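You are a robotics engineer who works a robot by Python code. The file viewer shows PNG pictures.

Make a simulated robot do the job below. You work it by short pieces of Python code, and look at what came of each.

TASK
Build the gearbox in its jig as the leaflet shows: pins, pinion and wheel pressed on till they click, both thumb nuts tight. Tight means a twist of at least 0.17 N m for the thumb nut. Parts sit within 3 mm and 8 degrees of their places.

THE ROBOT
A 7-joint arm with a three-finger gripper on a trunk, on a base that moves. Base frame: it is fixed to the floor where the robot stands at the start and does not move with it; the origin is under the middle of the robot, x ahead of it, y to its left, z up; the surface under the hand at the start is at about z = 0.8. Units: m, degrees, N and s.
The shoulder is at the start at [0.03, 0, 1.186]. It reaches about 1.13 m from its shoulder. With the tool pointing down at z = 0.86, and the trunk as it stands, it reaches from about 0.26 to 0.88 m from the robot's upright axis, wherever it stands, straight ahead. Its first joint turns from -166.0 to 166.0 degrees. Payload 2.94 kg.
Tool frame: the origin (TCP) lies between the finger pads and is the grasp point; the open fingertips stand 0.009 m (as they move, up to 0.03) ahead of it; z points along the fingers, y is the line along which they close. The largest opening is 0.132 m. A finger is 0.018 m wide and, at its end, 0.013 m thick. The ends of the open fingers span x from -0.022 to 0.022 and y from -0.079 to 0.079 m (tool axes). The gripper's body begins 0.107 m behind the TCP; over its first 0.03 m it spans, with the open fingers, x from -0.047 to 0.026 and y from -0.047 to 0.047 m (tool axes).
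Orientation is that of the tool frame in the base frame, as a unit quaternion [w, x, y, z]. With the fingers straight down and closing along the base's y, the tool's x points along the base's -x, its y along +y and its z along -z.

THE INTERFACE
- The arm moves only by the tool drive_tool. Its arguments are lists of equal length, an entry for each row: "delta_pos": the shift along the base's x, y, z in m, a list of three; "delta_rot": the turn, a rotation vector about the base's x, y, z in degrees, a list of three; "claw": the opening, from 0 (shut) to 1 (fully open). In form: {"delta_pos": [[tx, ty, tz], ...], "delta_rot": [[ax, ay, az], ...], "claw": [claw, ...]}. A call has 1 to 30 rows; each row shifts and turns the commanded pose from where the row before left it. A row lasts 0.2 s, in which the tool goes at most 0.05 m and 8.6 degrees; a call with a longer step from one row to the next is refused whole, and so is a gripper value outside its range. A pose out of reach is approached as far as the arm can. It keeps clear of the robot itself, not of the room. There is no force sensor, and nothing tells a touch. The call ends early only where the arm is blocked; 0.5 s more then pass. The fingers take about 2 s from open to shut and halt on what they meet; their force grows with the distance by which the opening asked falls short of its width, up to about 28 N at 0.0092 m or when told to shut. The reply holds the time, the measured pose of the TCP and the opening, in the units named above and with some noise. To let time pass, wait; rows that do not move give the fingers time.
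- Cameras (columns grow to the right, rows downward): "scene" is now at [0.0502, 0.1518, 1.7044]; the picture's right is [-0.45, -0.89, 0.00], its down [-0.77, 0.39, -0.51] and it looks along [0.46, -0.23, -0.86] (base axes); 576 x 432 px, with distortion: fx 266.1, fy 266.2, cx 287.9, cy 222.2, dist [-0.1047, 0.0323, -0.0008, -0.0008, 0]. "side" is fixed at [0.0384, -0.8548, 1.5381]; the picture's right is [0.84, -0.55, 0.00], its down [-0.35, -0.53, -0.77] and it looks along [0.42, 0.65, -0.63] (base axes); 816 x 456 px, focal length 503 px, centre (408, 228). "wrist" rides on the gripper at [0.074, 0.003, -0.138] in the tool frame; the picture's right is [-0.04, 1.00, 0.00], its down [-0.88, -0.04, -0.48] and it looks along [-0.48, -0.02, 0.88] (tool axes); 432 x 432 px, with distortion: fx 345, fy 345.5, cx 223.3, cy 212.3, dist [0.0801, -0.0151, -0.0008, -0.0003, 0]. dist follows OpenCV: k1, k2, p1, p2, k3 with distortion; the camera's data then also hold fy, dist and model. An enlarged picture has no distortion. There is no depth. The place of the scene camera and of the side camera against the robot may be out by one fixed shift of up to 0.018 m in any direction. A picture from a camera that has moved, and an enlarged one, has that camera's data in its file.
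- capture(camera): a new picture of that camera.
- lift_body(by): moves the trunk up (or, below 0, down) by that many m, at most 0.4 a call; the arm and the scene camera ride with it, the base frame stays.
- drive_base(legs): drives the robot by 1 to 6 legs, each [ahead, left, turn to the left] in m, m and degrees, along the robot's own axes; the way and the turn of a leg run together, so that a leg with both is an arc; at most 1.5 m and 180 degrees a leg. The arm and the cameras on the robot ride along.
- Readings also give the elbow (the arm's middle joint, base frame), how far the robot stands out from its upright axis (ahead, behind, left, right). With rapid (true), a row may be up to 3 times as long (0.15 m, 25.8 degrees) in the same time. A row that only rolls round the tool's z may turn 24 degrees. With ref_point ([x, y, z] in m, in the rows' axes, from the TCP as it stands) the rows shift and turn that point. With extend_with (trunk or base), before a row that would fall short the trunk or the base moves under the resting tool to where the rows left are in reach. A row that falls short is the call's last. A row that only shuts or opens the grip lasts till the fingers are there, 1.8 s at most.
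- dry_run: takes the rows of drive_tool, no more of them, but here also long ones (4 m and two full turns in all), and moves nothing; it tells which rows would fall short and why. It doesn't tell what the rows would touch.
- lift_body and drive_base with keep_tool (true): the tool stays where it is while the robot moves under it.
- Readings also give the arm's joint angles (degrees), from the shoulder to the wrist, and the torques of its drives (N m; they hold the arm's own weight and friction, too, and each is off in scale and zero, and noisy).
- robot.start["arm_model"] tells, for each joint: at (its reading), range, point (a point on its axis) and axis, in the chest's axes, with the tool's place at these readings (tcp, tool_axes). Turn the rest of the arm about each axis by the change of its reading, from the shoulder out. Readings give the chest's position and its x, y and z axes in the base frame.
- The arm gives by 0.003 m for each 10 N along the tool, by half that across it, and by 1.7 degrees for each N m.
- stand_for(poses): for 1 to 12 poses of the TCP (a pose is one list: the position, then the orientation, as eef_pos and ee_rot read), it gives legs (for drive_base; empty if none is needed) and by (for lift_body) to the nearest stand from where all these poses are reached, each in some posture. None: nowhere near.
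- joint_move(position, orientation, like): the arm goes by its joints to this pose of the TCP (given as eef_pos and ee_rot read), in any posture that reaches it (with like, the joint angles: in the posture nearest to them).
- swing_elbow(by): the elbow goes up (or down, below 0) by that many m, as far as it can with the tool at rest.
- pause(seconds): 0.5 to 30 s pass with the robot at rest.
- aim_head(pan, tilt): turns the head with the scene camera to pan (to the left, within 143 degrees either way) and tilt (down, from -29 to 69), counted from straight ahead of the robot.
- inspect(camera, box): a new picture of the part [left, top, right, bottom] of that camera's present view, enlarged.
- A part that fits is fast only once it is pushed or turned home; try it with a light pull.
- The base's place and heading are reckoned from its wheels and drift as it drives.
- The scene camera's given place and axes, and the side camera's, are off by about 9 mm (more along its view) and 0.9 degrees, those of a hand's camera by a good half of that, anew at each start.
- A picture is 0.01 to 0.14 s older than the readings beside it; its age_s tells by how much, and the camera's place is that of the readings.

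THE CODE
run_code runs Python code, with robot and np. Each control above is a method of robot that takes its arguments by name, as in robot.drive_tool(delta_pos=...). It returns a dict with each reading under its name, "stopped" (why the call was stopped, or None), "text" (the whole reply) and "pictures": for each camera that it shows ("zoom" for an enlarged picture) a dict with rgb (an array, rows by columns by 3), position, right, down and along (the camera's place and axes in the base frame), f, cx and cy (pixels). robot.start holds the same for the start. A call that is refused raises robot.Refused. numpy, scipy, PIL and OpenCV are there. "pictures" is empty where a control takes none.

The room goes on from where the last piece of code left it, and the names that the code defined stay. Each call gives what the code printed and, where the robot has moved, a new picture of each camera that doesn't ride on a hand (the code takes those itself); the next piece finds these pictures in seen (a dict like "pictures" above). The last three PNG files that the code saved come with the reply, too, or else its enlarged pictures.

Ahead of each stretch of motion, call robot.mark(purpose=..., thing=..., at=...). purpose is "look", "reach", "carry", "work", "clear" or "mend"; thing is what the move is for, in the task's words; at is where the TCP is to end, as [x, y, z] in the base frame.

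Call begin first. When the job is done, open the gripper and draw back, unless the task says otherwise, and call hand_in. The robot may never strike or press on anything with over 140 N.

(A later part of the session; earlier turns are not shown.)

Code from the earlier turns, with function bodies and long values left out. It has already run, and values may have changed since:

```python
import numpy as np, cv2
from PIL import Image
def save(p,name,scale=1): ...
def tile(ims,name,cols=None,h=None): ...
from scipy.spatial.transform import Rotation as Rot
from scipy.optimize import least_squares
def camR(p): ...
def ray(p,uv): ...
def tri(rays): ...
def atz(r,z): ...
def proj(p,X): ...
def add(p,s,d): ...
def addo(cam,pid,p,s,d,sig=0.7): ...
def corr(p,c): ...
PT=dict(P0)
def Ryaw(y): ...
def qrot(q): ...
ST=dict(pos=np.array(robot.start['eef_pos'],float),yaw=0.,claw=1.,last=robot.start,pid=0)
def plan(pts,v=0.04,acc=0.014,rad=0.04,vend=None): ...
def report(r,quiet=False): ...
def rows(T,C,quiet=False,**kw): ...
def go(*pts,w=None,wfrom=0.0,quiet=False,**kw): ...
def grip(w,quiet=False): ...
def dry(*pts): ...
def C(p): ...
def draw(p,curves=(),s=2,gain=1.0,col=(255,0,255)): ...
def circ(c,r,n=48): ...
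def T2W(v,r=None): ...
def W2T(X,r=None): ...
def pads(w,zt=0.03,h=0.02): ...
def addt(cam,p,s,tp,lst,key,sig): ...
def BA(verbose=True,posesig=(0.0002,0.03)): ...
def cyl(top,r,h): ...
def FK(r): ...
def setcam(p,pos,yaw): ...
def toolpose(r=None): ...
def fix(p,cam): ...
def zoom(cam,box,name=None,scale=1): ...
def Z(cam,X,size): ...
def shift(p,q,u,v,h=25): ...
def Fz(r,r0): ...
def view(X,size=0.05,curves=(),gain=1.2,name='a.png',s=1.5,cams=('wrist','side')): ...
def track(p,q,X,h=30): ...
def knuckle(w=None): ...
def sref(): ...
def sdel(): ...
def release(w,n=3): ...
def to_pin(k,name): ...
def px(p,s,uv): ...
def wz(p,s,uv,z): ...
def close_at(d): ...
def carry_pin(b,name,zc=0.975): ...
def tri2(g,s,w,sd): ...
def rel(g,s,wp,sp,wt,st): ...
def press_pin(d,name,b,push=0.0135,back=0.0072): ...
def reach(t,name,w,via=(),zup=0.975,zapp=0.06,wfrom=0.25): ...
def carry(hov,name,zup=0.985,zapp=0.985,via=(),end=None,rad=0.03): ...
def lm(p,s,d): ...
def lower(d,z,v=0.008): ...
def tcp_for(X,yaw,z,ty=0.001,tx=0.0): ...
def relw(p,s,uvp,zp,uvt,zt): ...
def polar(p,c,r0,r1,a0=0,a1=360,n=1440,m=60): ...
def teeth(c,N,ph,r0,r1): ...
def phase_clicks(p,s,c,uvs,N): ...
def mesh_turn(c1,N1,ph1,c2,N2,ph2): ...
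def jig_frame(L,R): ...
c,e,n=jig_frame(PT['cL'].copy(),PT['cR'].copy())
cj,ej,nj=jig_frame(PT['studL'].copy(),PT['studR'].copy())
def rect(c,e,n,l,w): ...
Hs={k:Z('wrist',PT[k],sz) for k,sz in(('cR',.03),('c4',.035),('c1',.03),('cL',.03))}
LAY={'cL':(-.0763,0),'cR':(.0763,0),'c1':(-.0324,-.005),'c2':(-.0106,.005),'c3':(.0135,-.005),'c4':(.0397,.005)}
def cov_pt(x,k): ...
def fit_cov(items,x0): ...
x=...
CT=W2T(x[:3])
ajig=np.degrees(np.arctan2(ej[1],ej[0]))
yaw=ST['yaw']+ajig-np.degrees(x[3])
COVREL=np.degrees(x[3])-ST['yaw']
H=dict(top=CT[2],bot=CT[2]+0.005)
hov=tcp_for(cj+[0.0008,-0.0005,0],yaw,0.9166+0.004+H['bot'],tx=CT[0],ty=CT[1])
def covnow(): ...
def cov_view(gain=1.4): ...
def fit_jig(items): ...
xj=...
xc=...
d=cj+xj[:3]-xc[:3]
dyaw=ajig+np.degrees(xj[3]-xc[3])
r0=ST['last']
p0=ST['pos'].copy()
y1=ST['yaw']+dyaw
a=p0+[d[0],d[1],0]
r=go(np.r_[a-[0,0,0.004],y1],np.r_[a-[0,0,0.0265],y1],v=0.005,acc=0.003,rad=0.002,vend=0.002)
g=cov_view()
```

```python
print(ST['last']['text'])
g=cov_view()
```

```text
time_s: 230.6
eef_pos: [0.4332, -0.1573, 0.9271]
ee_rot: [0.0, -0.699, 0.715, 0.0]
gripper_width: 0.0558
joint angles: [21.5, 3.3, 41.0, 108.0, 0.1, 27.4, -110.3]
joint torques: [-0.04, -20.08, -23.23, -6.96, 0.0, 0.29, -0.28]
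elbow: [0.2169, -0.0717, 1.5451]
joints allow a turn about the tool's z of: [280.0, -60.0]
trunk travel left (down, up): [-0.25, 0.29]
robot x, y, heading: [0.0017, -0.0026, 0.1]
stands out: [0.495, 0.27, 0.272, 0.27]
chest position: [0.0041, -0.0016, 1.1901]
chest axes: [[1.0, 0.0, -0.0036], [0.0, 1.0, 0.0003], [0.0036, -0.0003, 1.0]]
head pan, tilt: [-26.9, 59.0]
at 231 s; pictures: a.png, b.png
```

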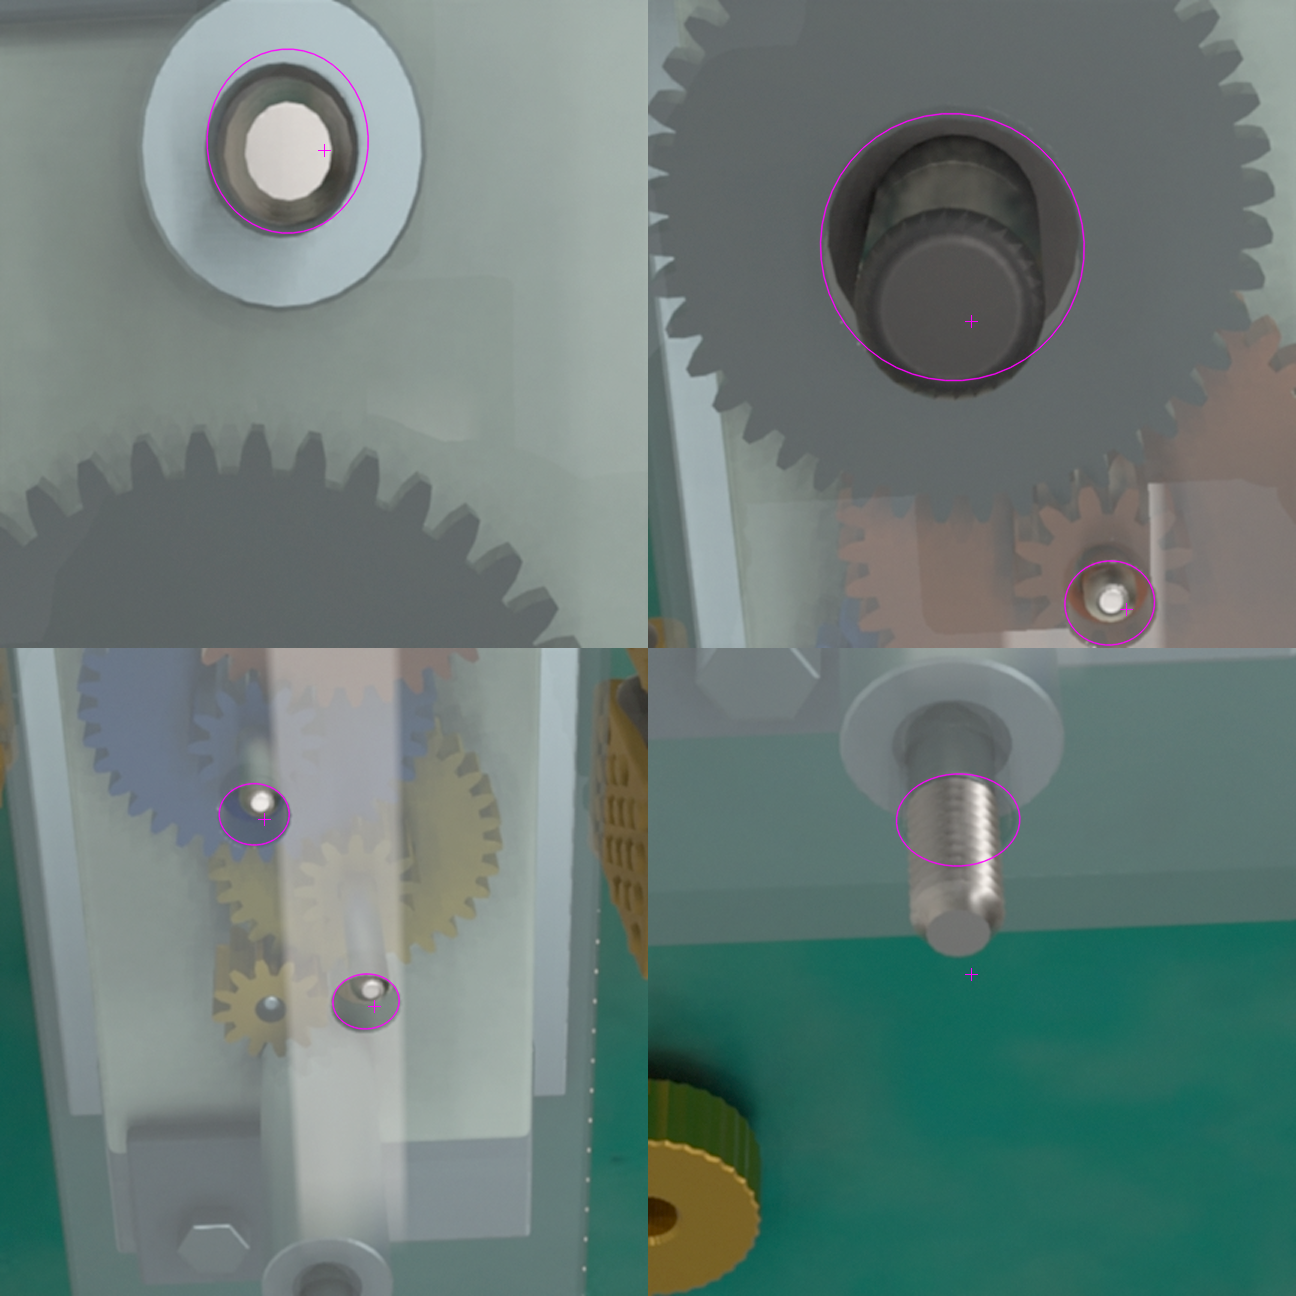

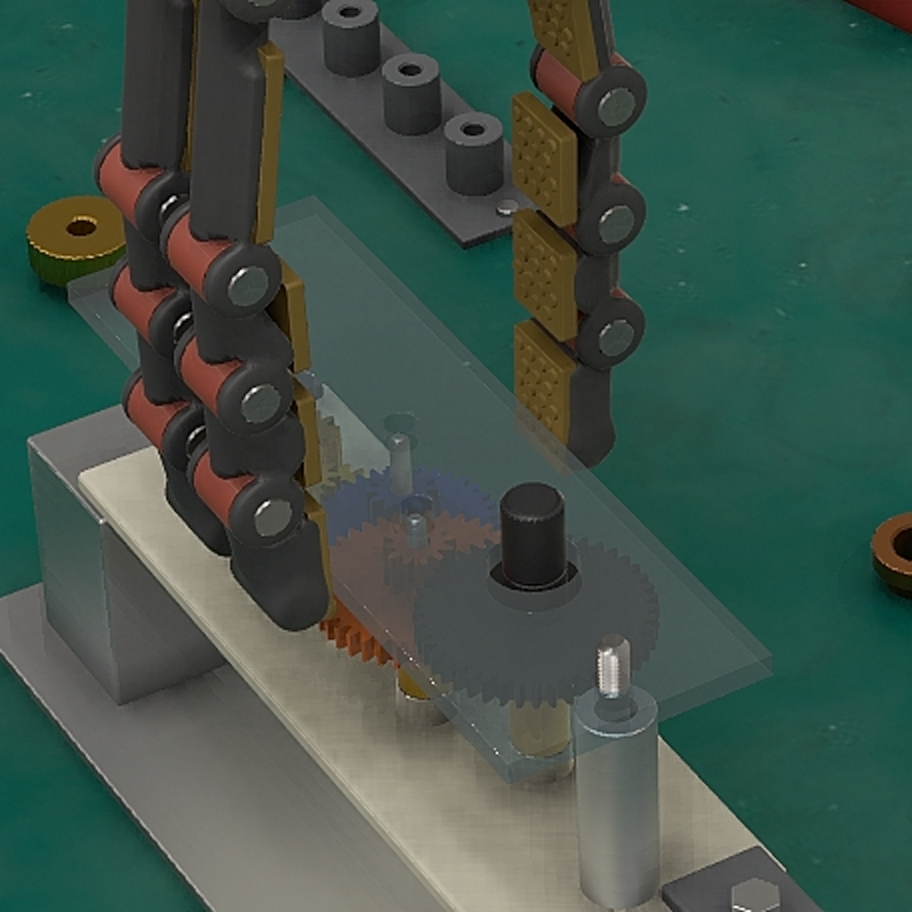

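```python
robot.mark(purpose='carry',thing='clear cover',at=[0.4347,-0.1592,0.919])
r0=ST['last'];sref()
r=go([0.4347,-0.1592,0.9190],v=0.003,acc=0.003,vend=0.002);print('F',Fz(r,r0));sdel()
g=cov_view()
```

```text
t 231.2 cmd [ 0.4347 -0.1592  0.919 ] 89.0 err mm [-2.4  1.2  7.3] rot [ 0.    0.   -0.27] w 0.0558 tq [-0.23, -19.19, -22.19, -6.96, 0.01, 0.02, -0.31] 
F [-1.1  0.1  3.1]
  hand moved [ 0.15 -0.09 -1.99] 0.92 cmd moved [ 0.  -0.  -2.6]
at 231 s; pictures: scene, side, a.png, b.png
```

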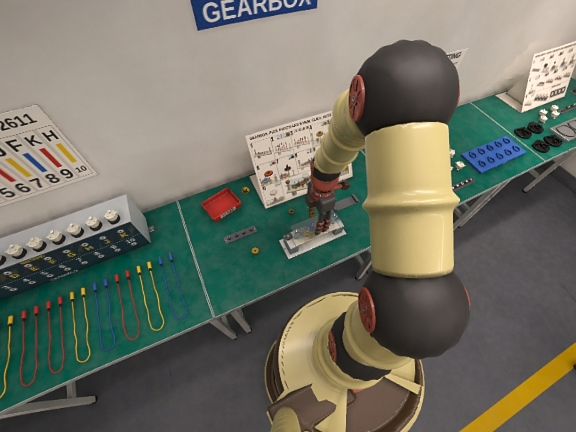

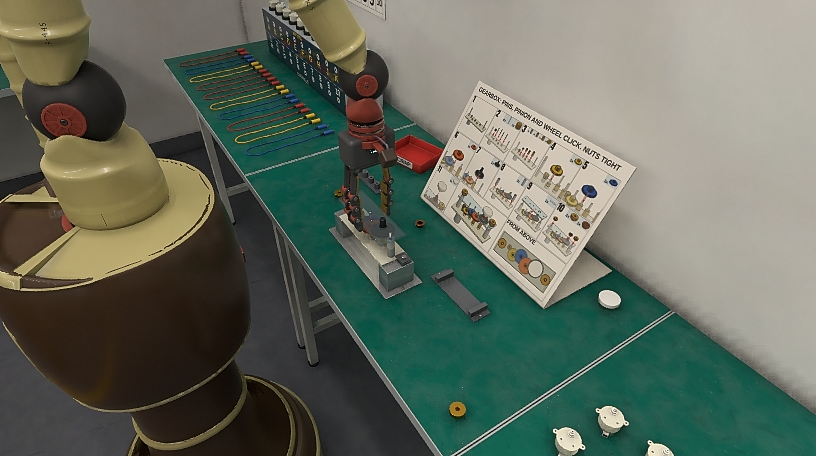

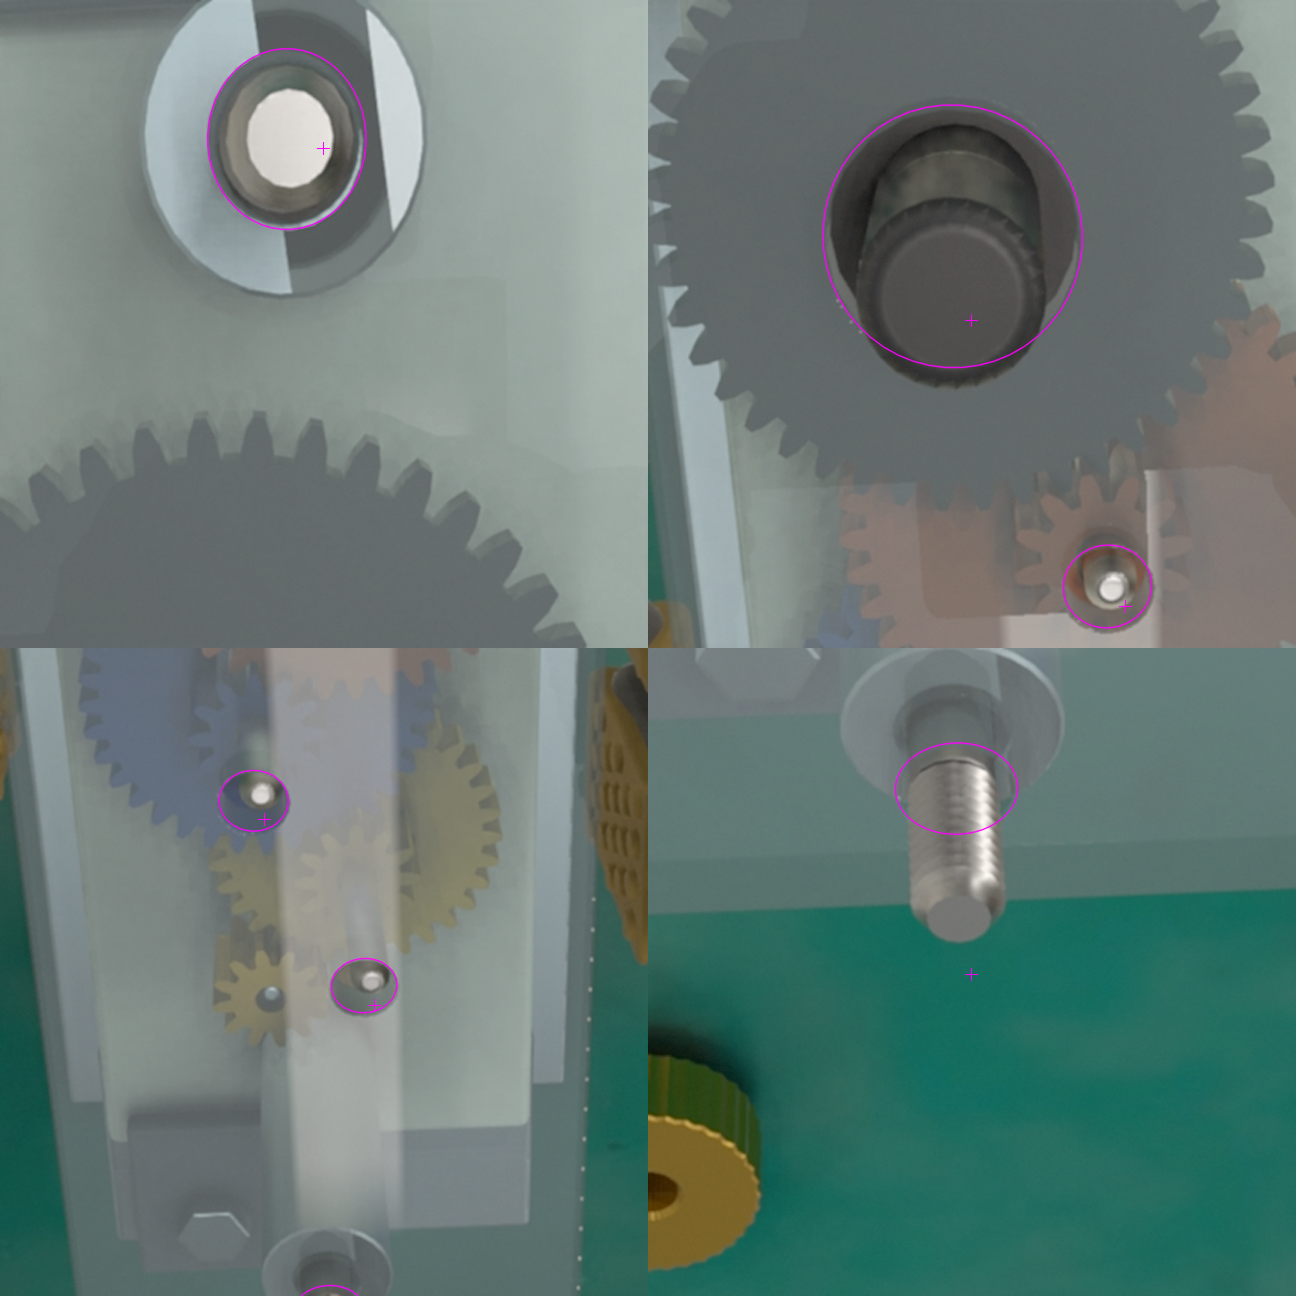

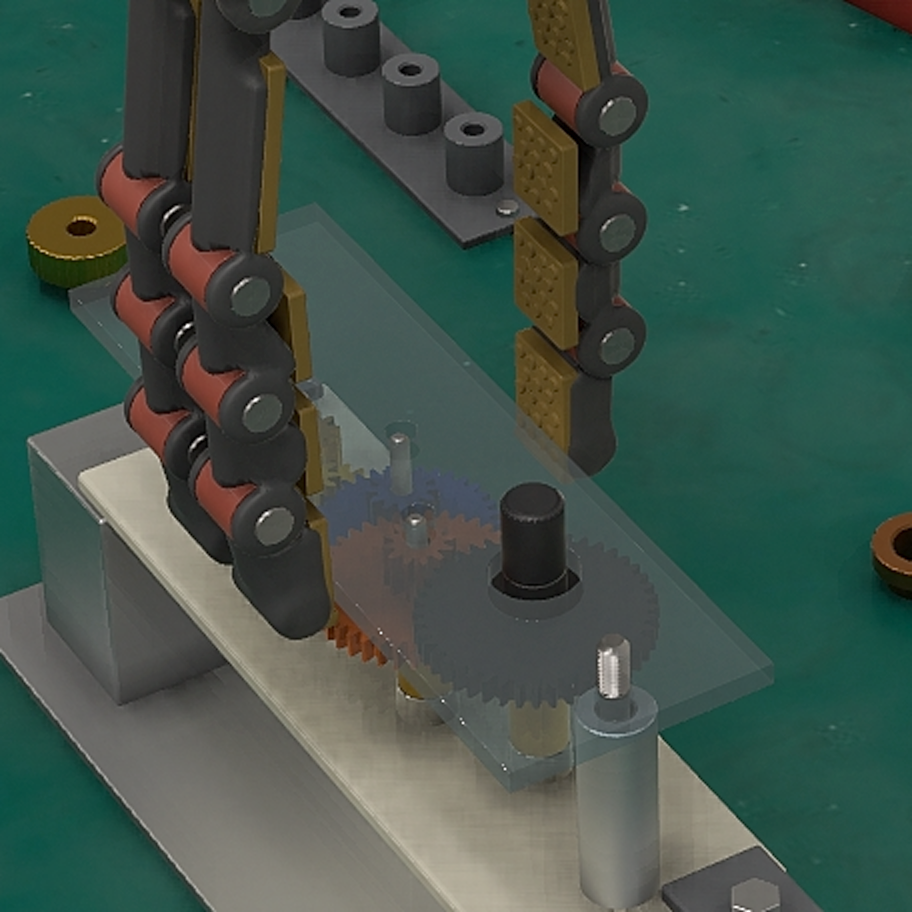

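```python
a=zoom('side',[510,185,610,265],'a.png',1.5)
b=zoom('side',[420,170,520,255],'b.png',1.5)
g=[Z('side',PT['bush'],0.06),Z('side',PT['nutA'],0.06),Z('side',PT['nutB'],0.06),Z('side',PT['wheel'],0.08)]
tile([draw(i,[circ(PT['bush'],.011),circ(PT['nutA'],.012),circ(PT['nutB'],.012),circ(PT['wheel'],.019)],s=1.3,gain=1.2) for i in g],'c.png',cols=2)
```

```text
at 231 s; pictures: a.png, b.png, c.png
```

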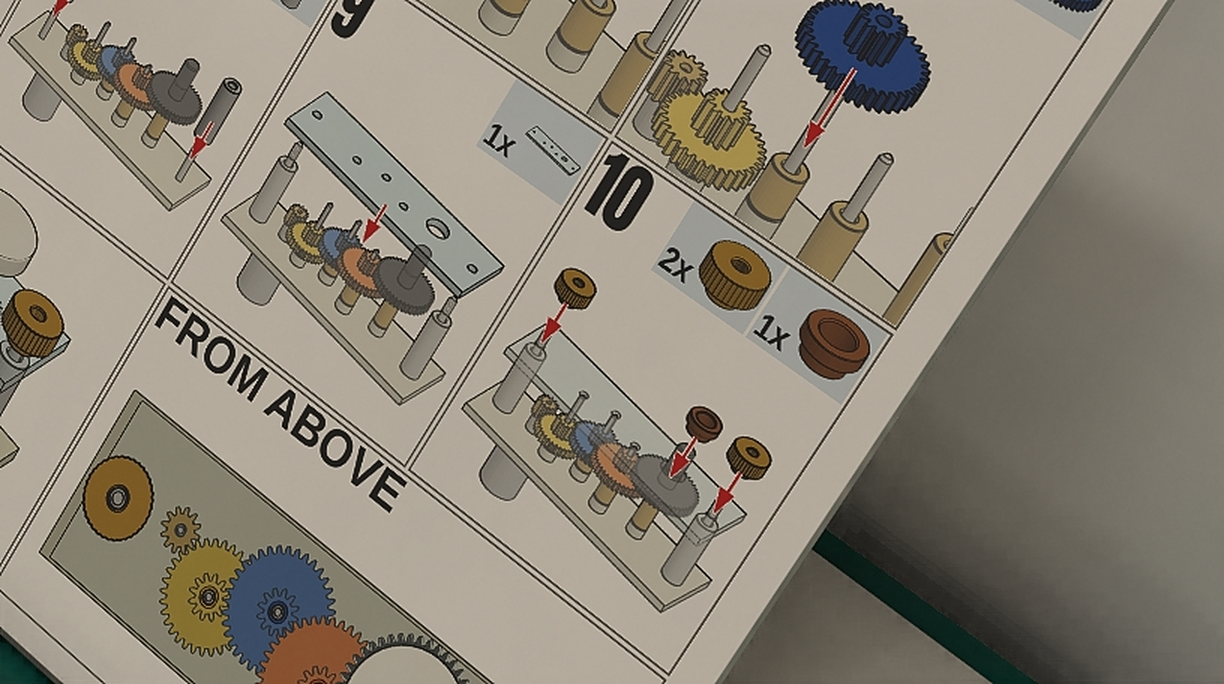

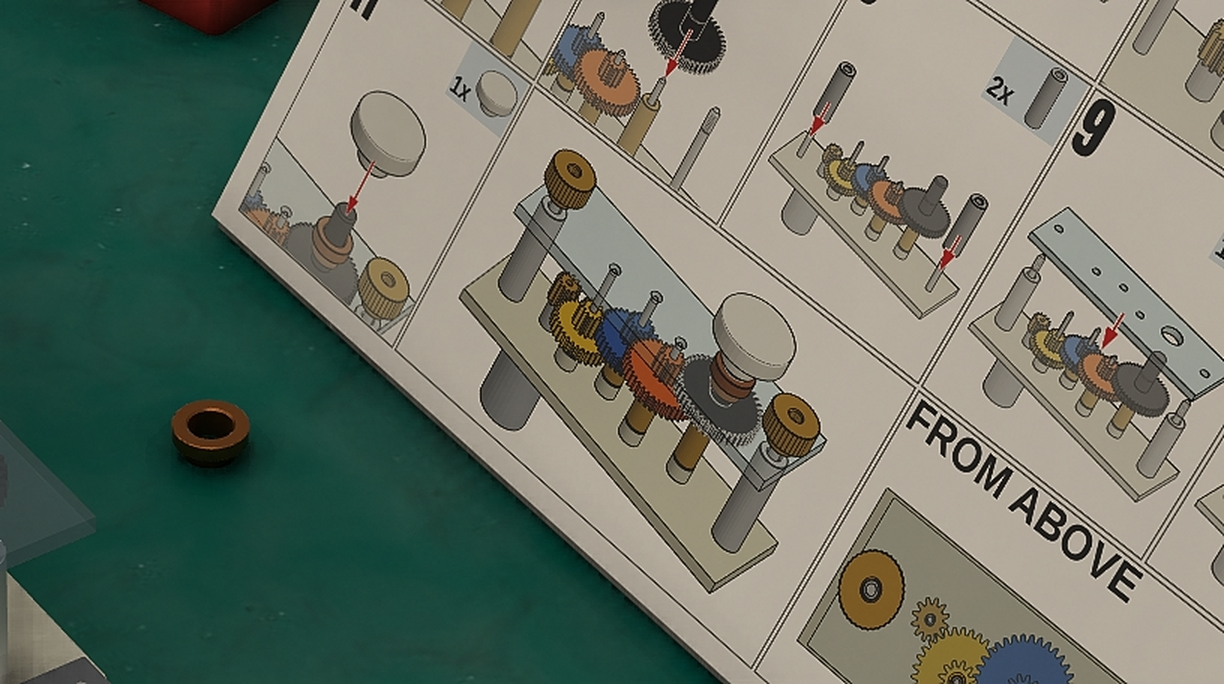

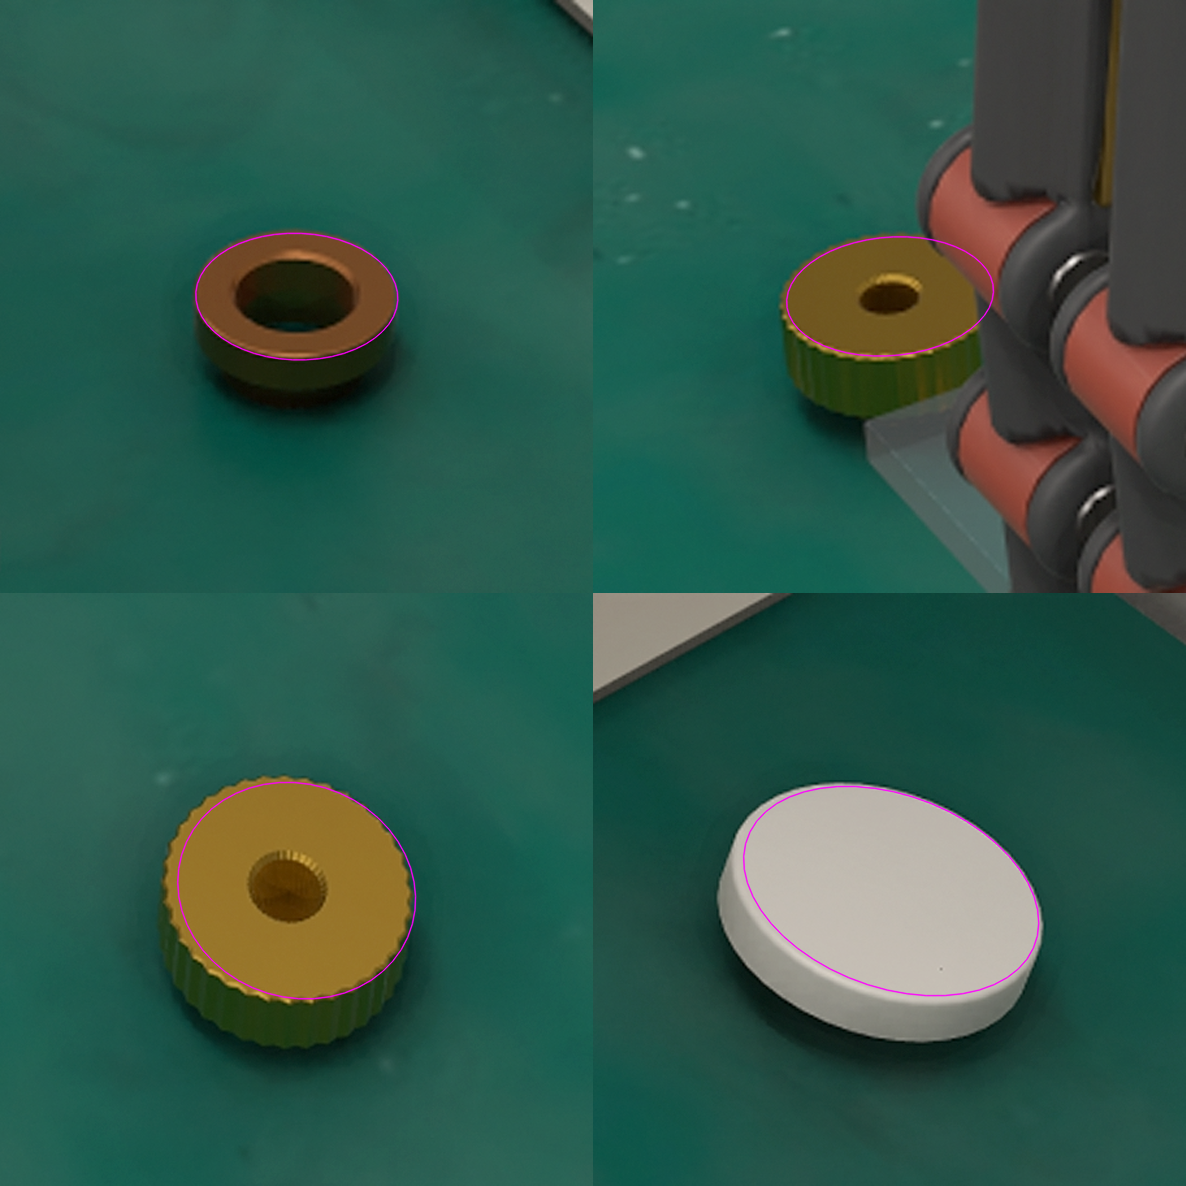

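```python
robot.mark(purpose='clear',thing='clear cover',at=[0.4347,-0.1592,0.965])
release(0.068)
t=tcp_for(PT['bush'],ST['yaw'],0.829)
robot.mark(purpose='reach',thing='bush',at=t[:3].tolist())
up=t.copy();up[2]=0.90
r=go([0.4347,-0.1592,0.985],[0.52,-0.142,0.985],up,t,rad=0.03,acc=0.012,vend=0.005,w=0.040,wfrom=0.3)
g=view(PT['bush'],0.06,[circ(PT['bush'],.011)]+pads(0.040))
s=Z('side',cj+[0,0,0.03],0.2);Image.fromarray(draw(s,[],s=2,gain=1.2)).save('b.png')
```

```text
t 235.5 cmd [ 0.5743 -0.1335  0.829 ] 89.0 err mm [-1.8  2.   6.6] rot [ 0.    0.16 -0.27] w 0.0401 tq [0.18, -28.59, -24.57, -7.18, 0.1, 0.15, -0.33]
at 236 s; pictures: scene, side, a.png, b.png
```

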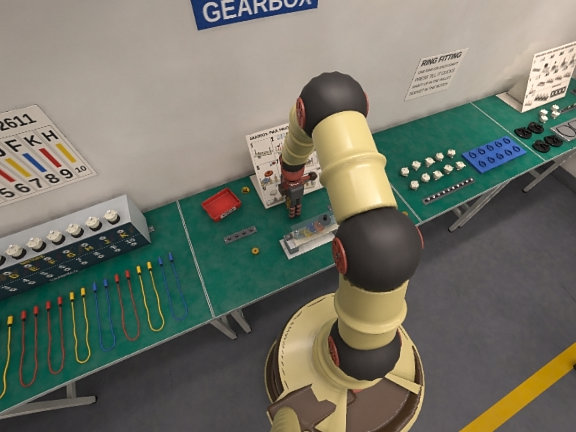

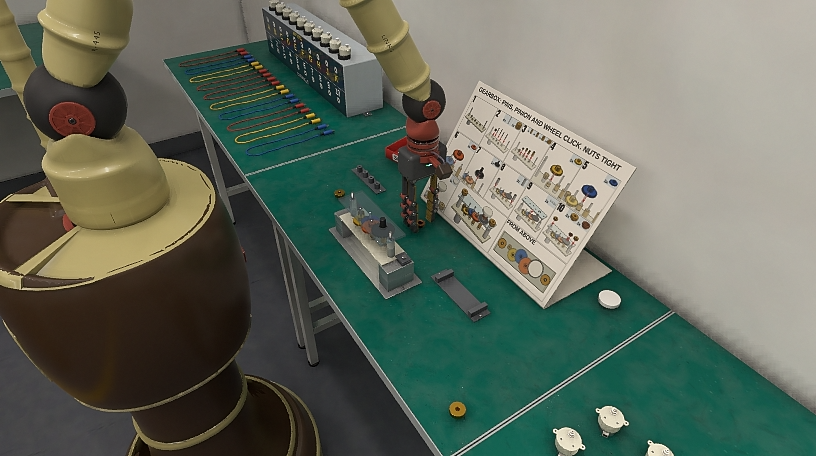

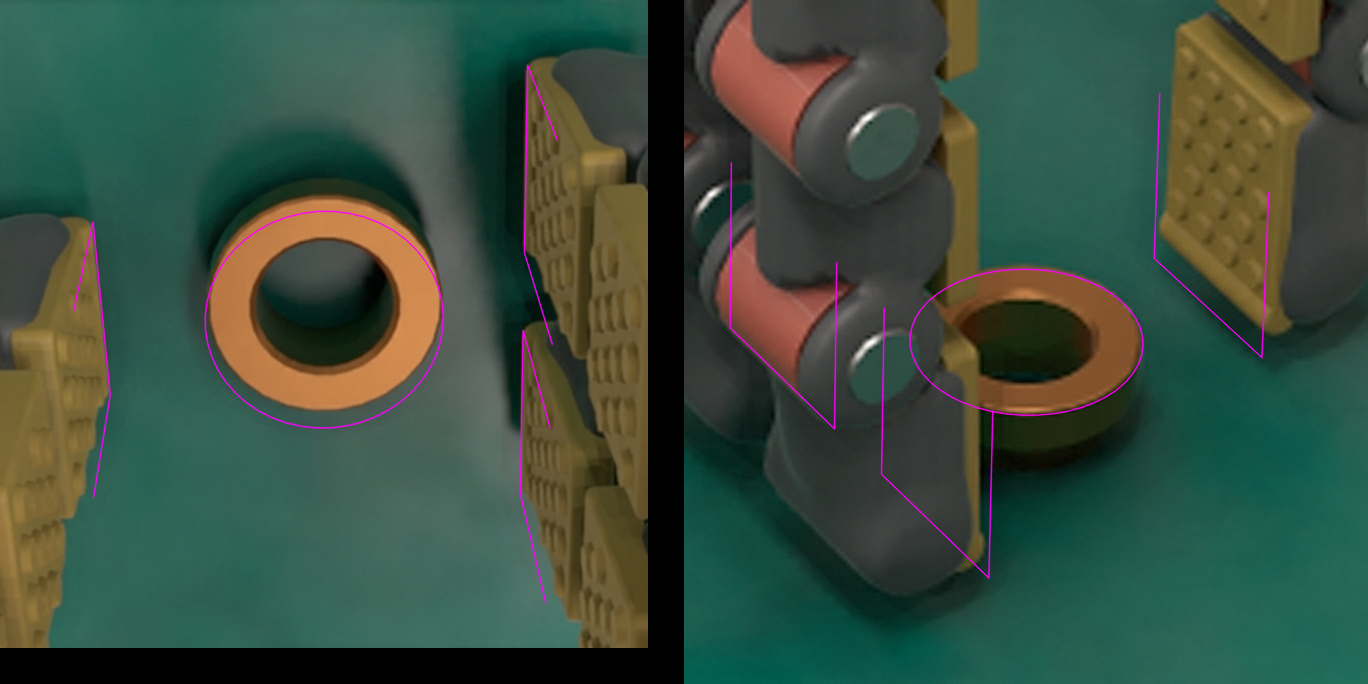

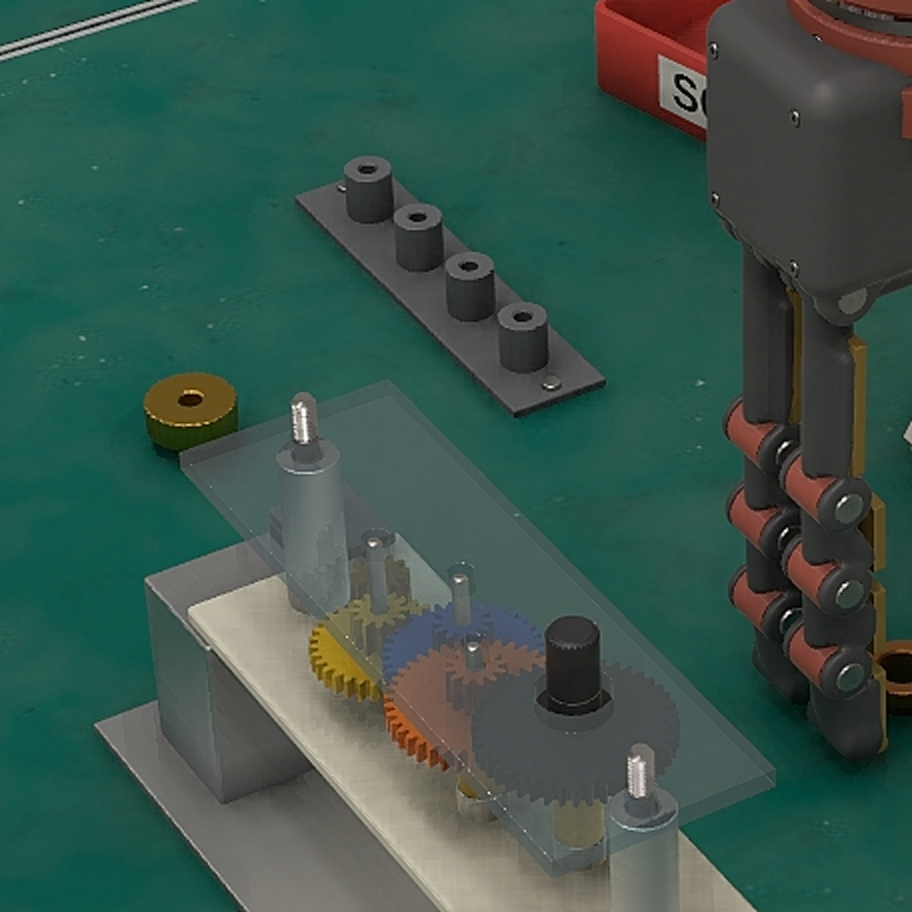

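```python
r=close_at(np.array([0,-0.0007,-0.0012]))
p=Z('wrist',PT['bush'],0.05);s_=Z('side',PT['bush'],0.06)
tile([draw(p,[],s=1.5,gain=1.2),draw(s_,[],s=1.5,gain=1.2)],'a.png')
zg=ST['pos'][2];print(zg)
pg=p
```

```text
t 236.8 cmd [ 0.5743 -0.1342  0.8278] 89.0 err mm [-1.8  1.8  4.8] rot [ 0.    0.16 -0.27] w 0.0204 tq [0.11, -28.53, -25.05, -7.26, 0.1, 0.17, -0.34] 
0.8278
at 237 s; pictures: scene, side, a.png
```

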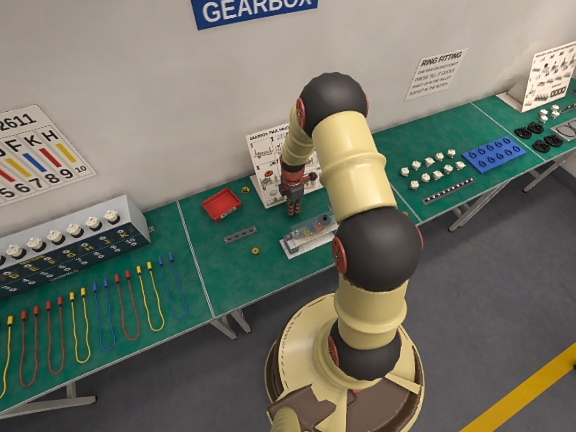

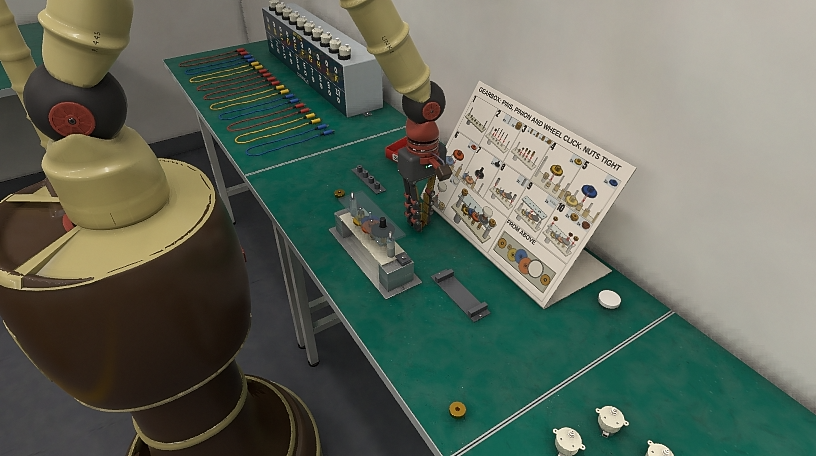

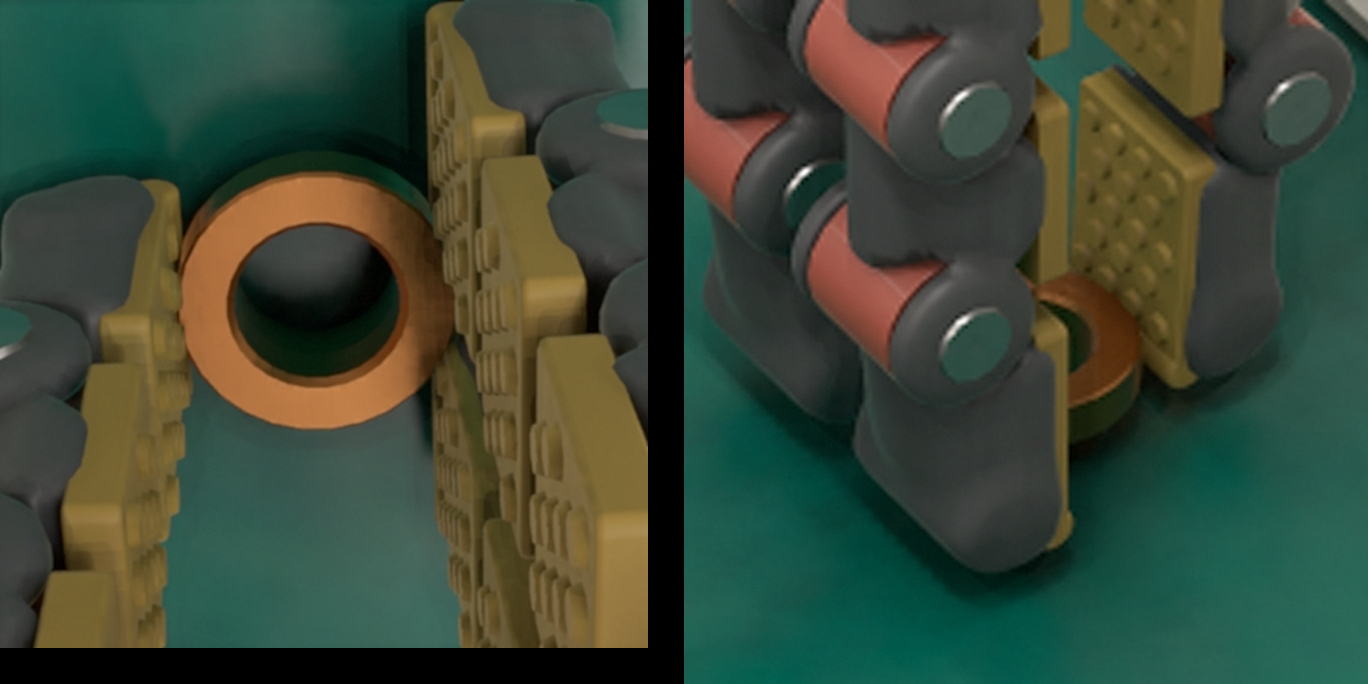

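```python
BT=W2T(wz(pg,1.5,(317,301),0.804));print('bush in tool',BT*1e3)
hov=tcp_for(PT['bs'],ST['yaw'],0.968,ty=BT[1],tx=BT[0])
r=carry(hov,'bush',zup=0.98,zapp=0.98,end=[hov[0],hov[1],0.930])
def bv(gain=1.4):
    B=T2W(BT);cur=[circ(B,.011),circ(B,.0068),circ(PT['bs'],.006),PT['studR'],PT['t1'],PT['t2'],PT['t3'],PT['studL']]
    g=[Z('wrist',B+[0,0,-0.012],.05),Z('side',PT['bs']+[0,0,.01],.07),Z('wrist',PT['studR'],.04),Z('wrist',PT['studL'],.04)]
    tile([draw(i,cur,s=1.5,gain=gain) for i in g],'a.png',cols=2);return g
g=bv()
```

```text
bush in tool [ 1.1659  0.5763 23.8   ]
t 239.9 cmd [ 0.4384 -0.1957  0.968 ] 89.0 err mm [-1.5  0.8  4.5] rot [ 0.    0.16 -0.27] w 0.0204 tq [0.81, -19.88, -23.23, -8.52, 0.16, 0.15, -0.37]
at 240 s; pictures: scene, side, a.png
```

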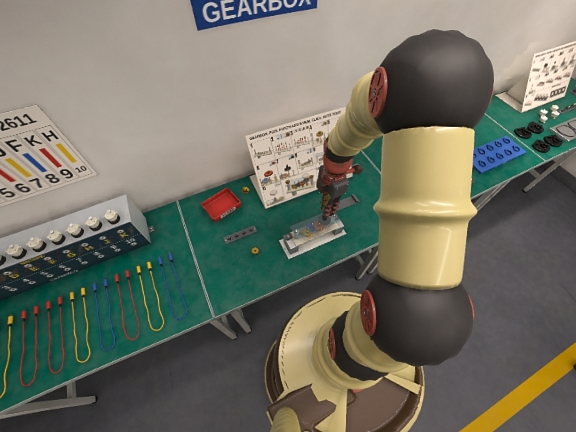

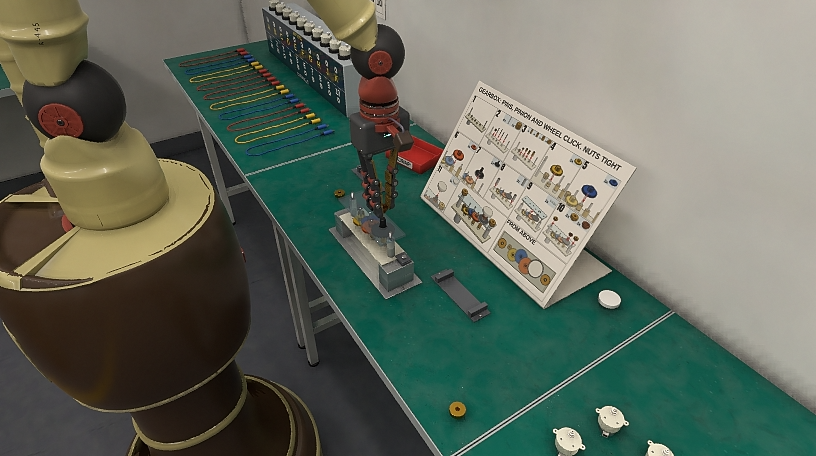

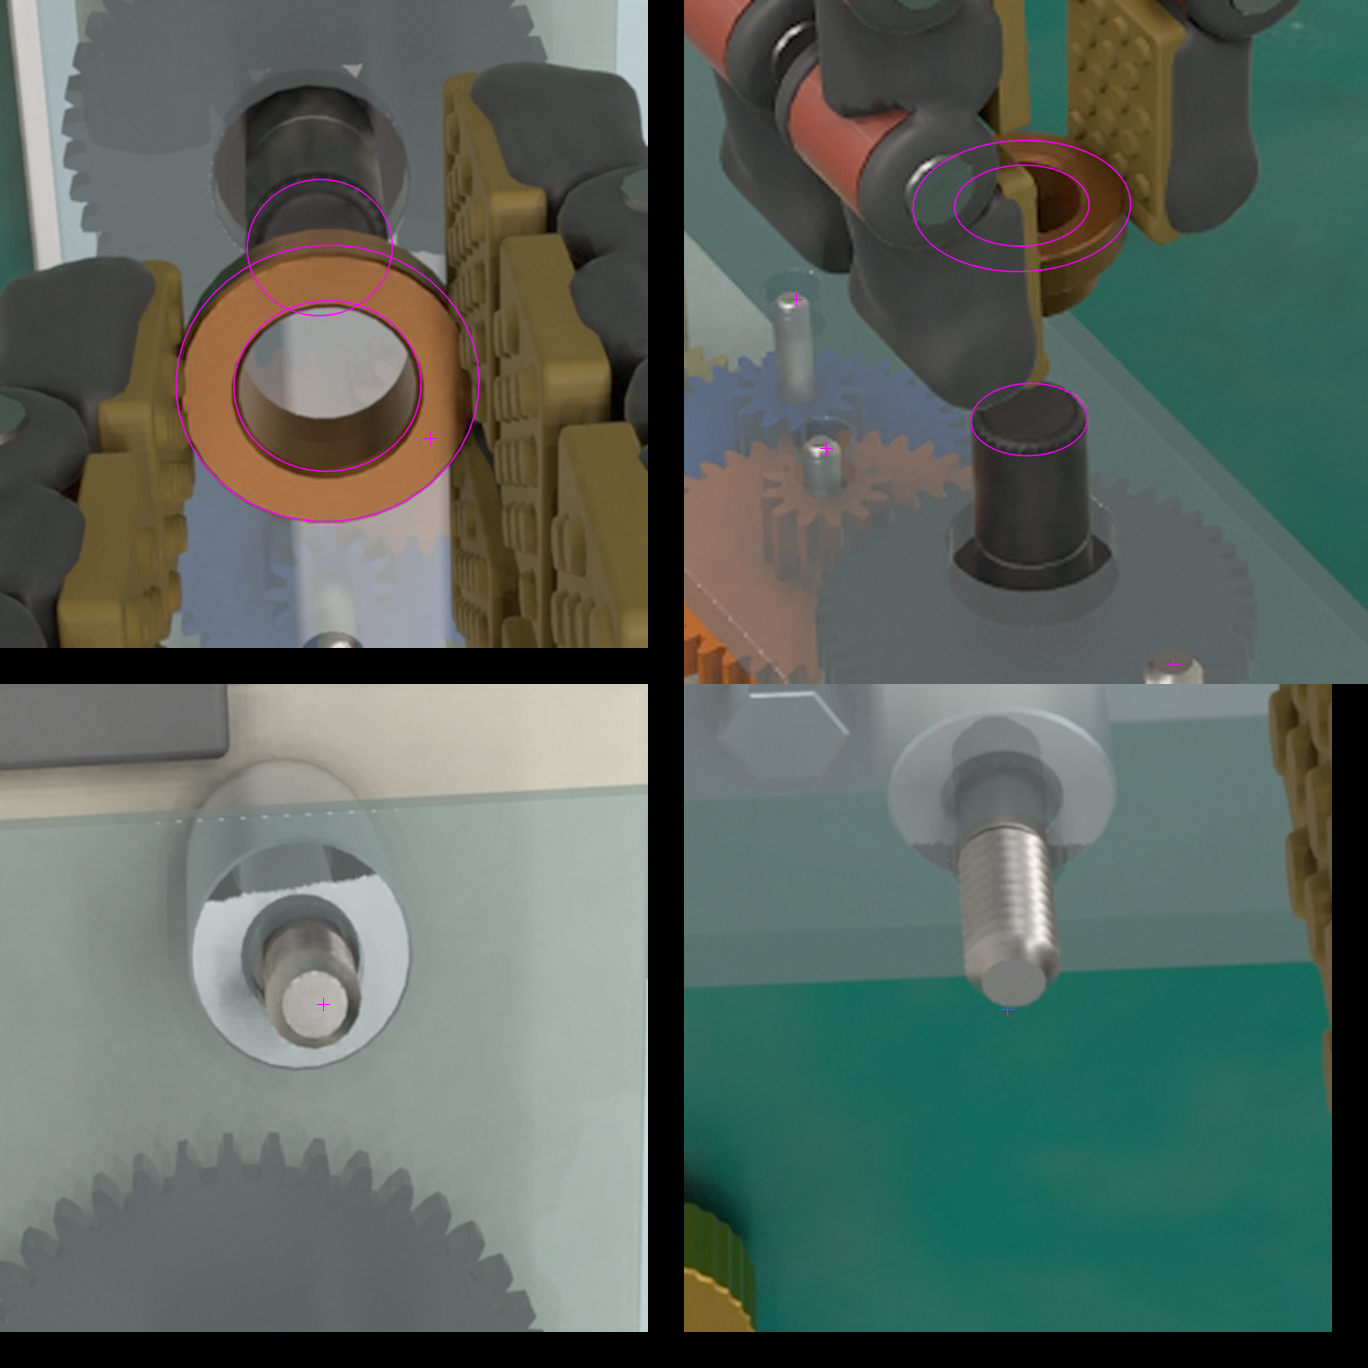

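```python
d1=relw(g[0],1.5,(327,389),0.943,(318,245),0.9144)
d2=relw(g[0],1.5,(327,389),0.9442,(318,245),0.9166)
# cover hole centre
print(wz(g[0],1.5,(310,174),0.898), wz(g[0],1.5,(310,174),0.900))
print(wz(g[2],1.5,(315,1003-684),0.9094),wz(g[3],1.5,(1014-684,984-684),0.9096))
p=Z('wrist',PT['bs']+[0,-0.003,0],.028);Image.fromarray(draw(p,[],s=2.5,gain=1.8)).save('a.png')
```

```text
part in tool [ 0.46  0.58 25.  ] target [ 0.4379 -0.1963  0.9144] target-part [  0.09  -0.13 -28.6 ]
part in tool [ 1.01  0.57 23.8 ] target [ 0.4379 -0.1971  0.9166] target-part [  0.08  -0.43 -27.6 ]
[ 0.4383 -0.1967  0.898 ] [ 0.4383 -0.1974  0.9   ]
[ 0.4326 -0.2329  0.9094] [ 0.435  -0.0806  0.9096]
at 240 s; pictures: a.png
```

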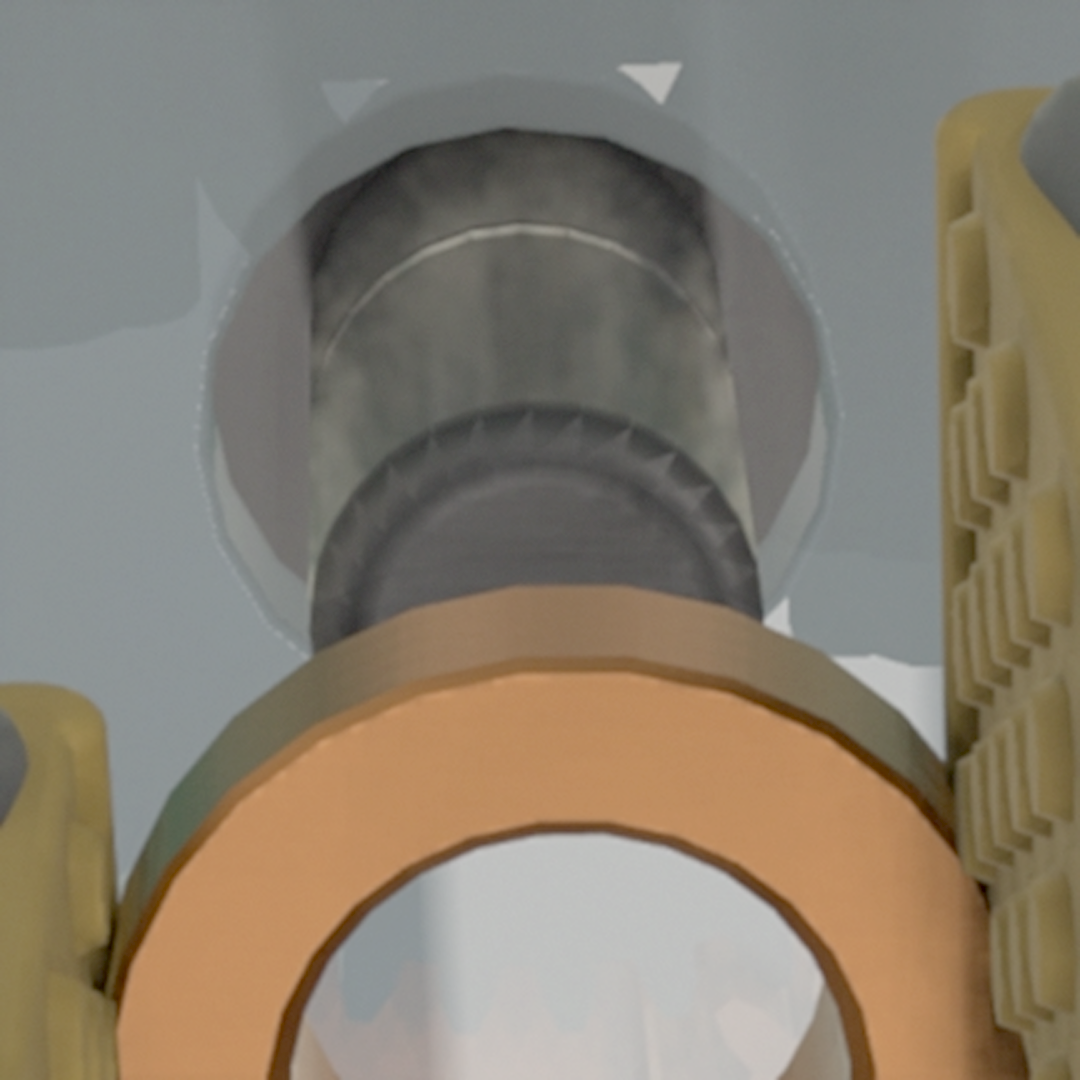

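```python
r=lower([0.0001,-0.00025],0.9325,v=0.007)
g=[Z('wrist',T2W(BT),.045),Z('side',PT['bs']+[0,0,-.008],.06)]
tile([draw(i,[],s=1.6,gain=1.5) for i in g],'a.png')
```

```text
t 241.7 cmd [ 0.4385 -0.1959  0.9325] 89.0 err mm [-1.6  2.1  7. ] rot [ 0.    0.16 -0.27] w 0.0204 tq [0.0, -20.74, -22.73, -7.43, 0.09, 0.1, -0.31] 
F [-0.2 -0.9  0.2]
at 242 s; pictures: scene, side, a.png
```

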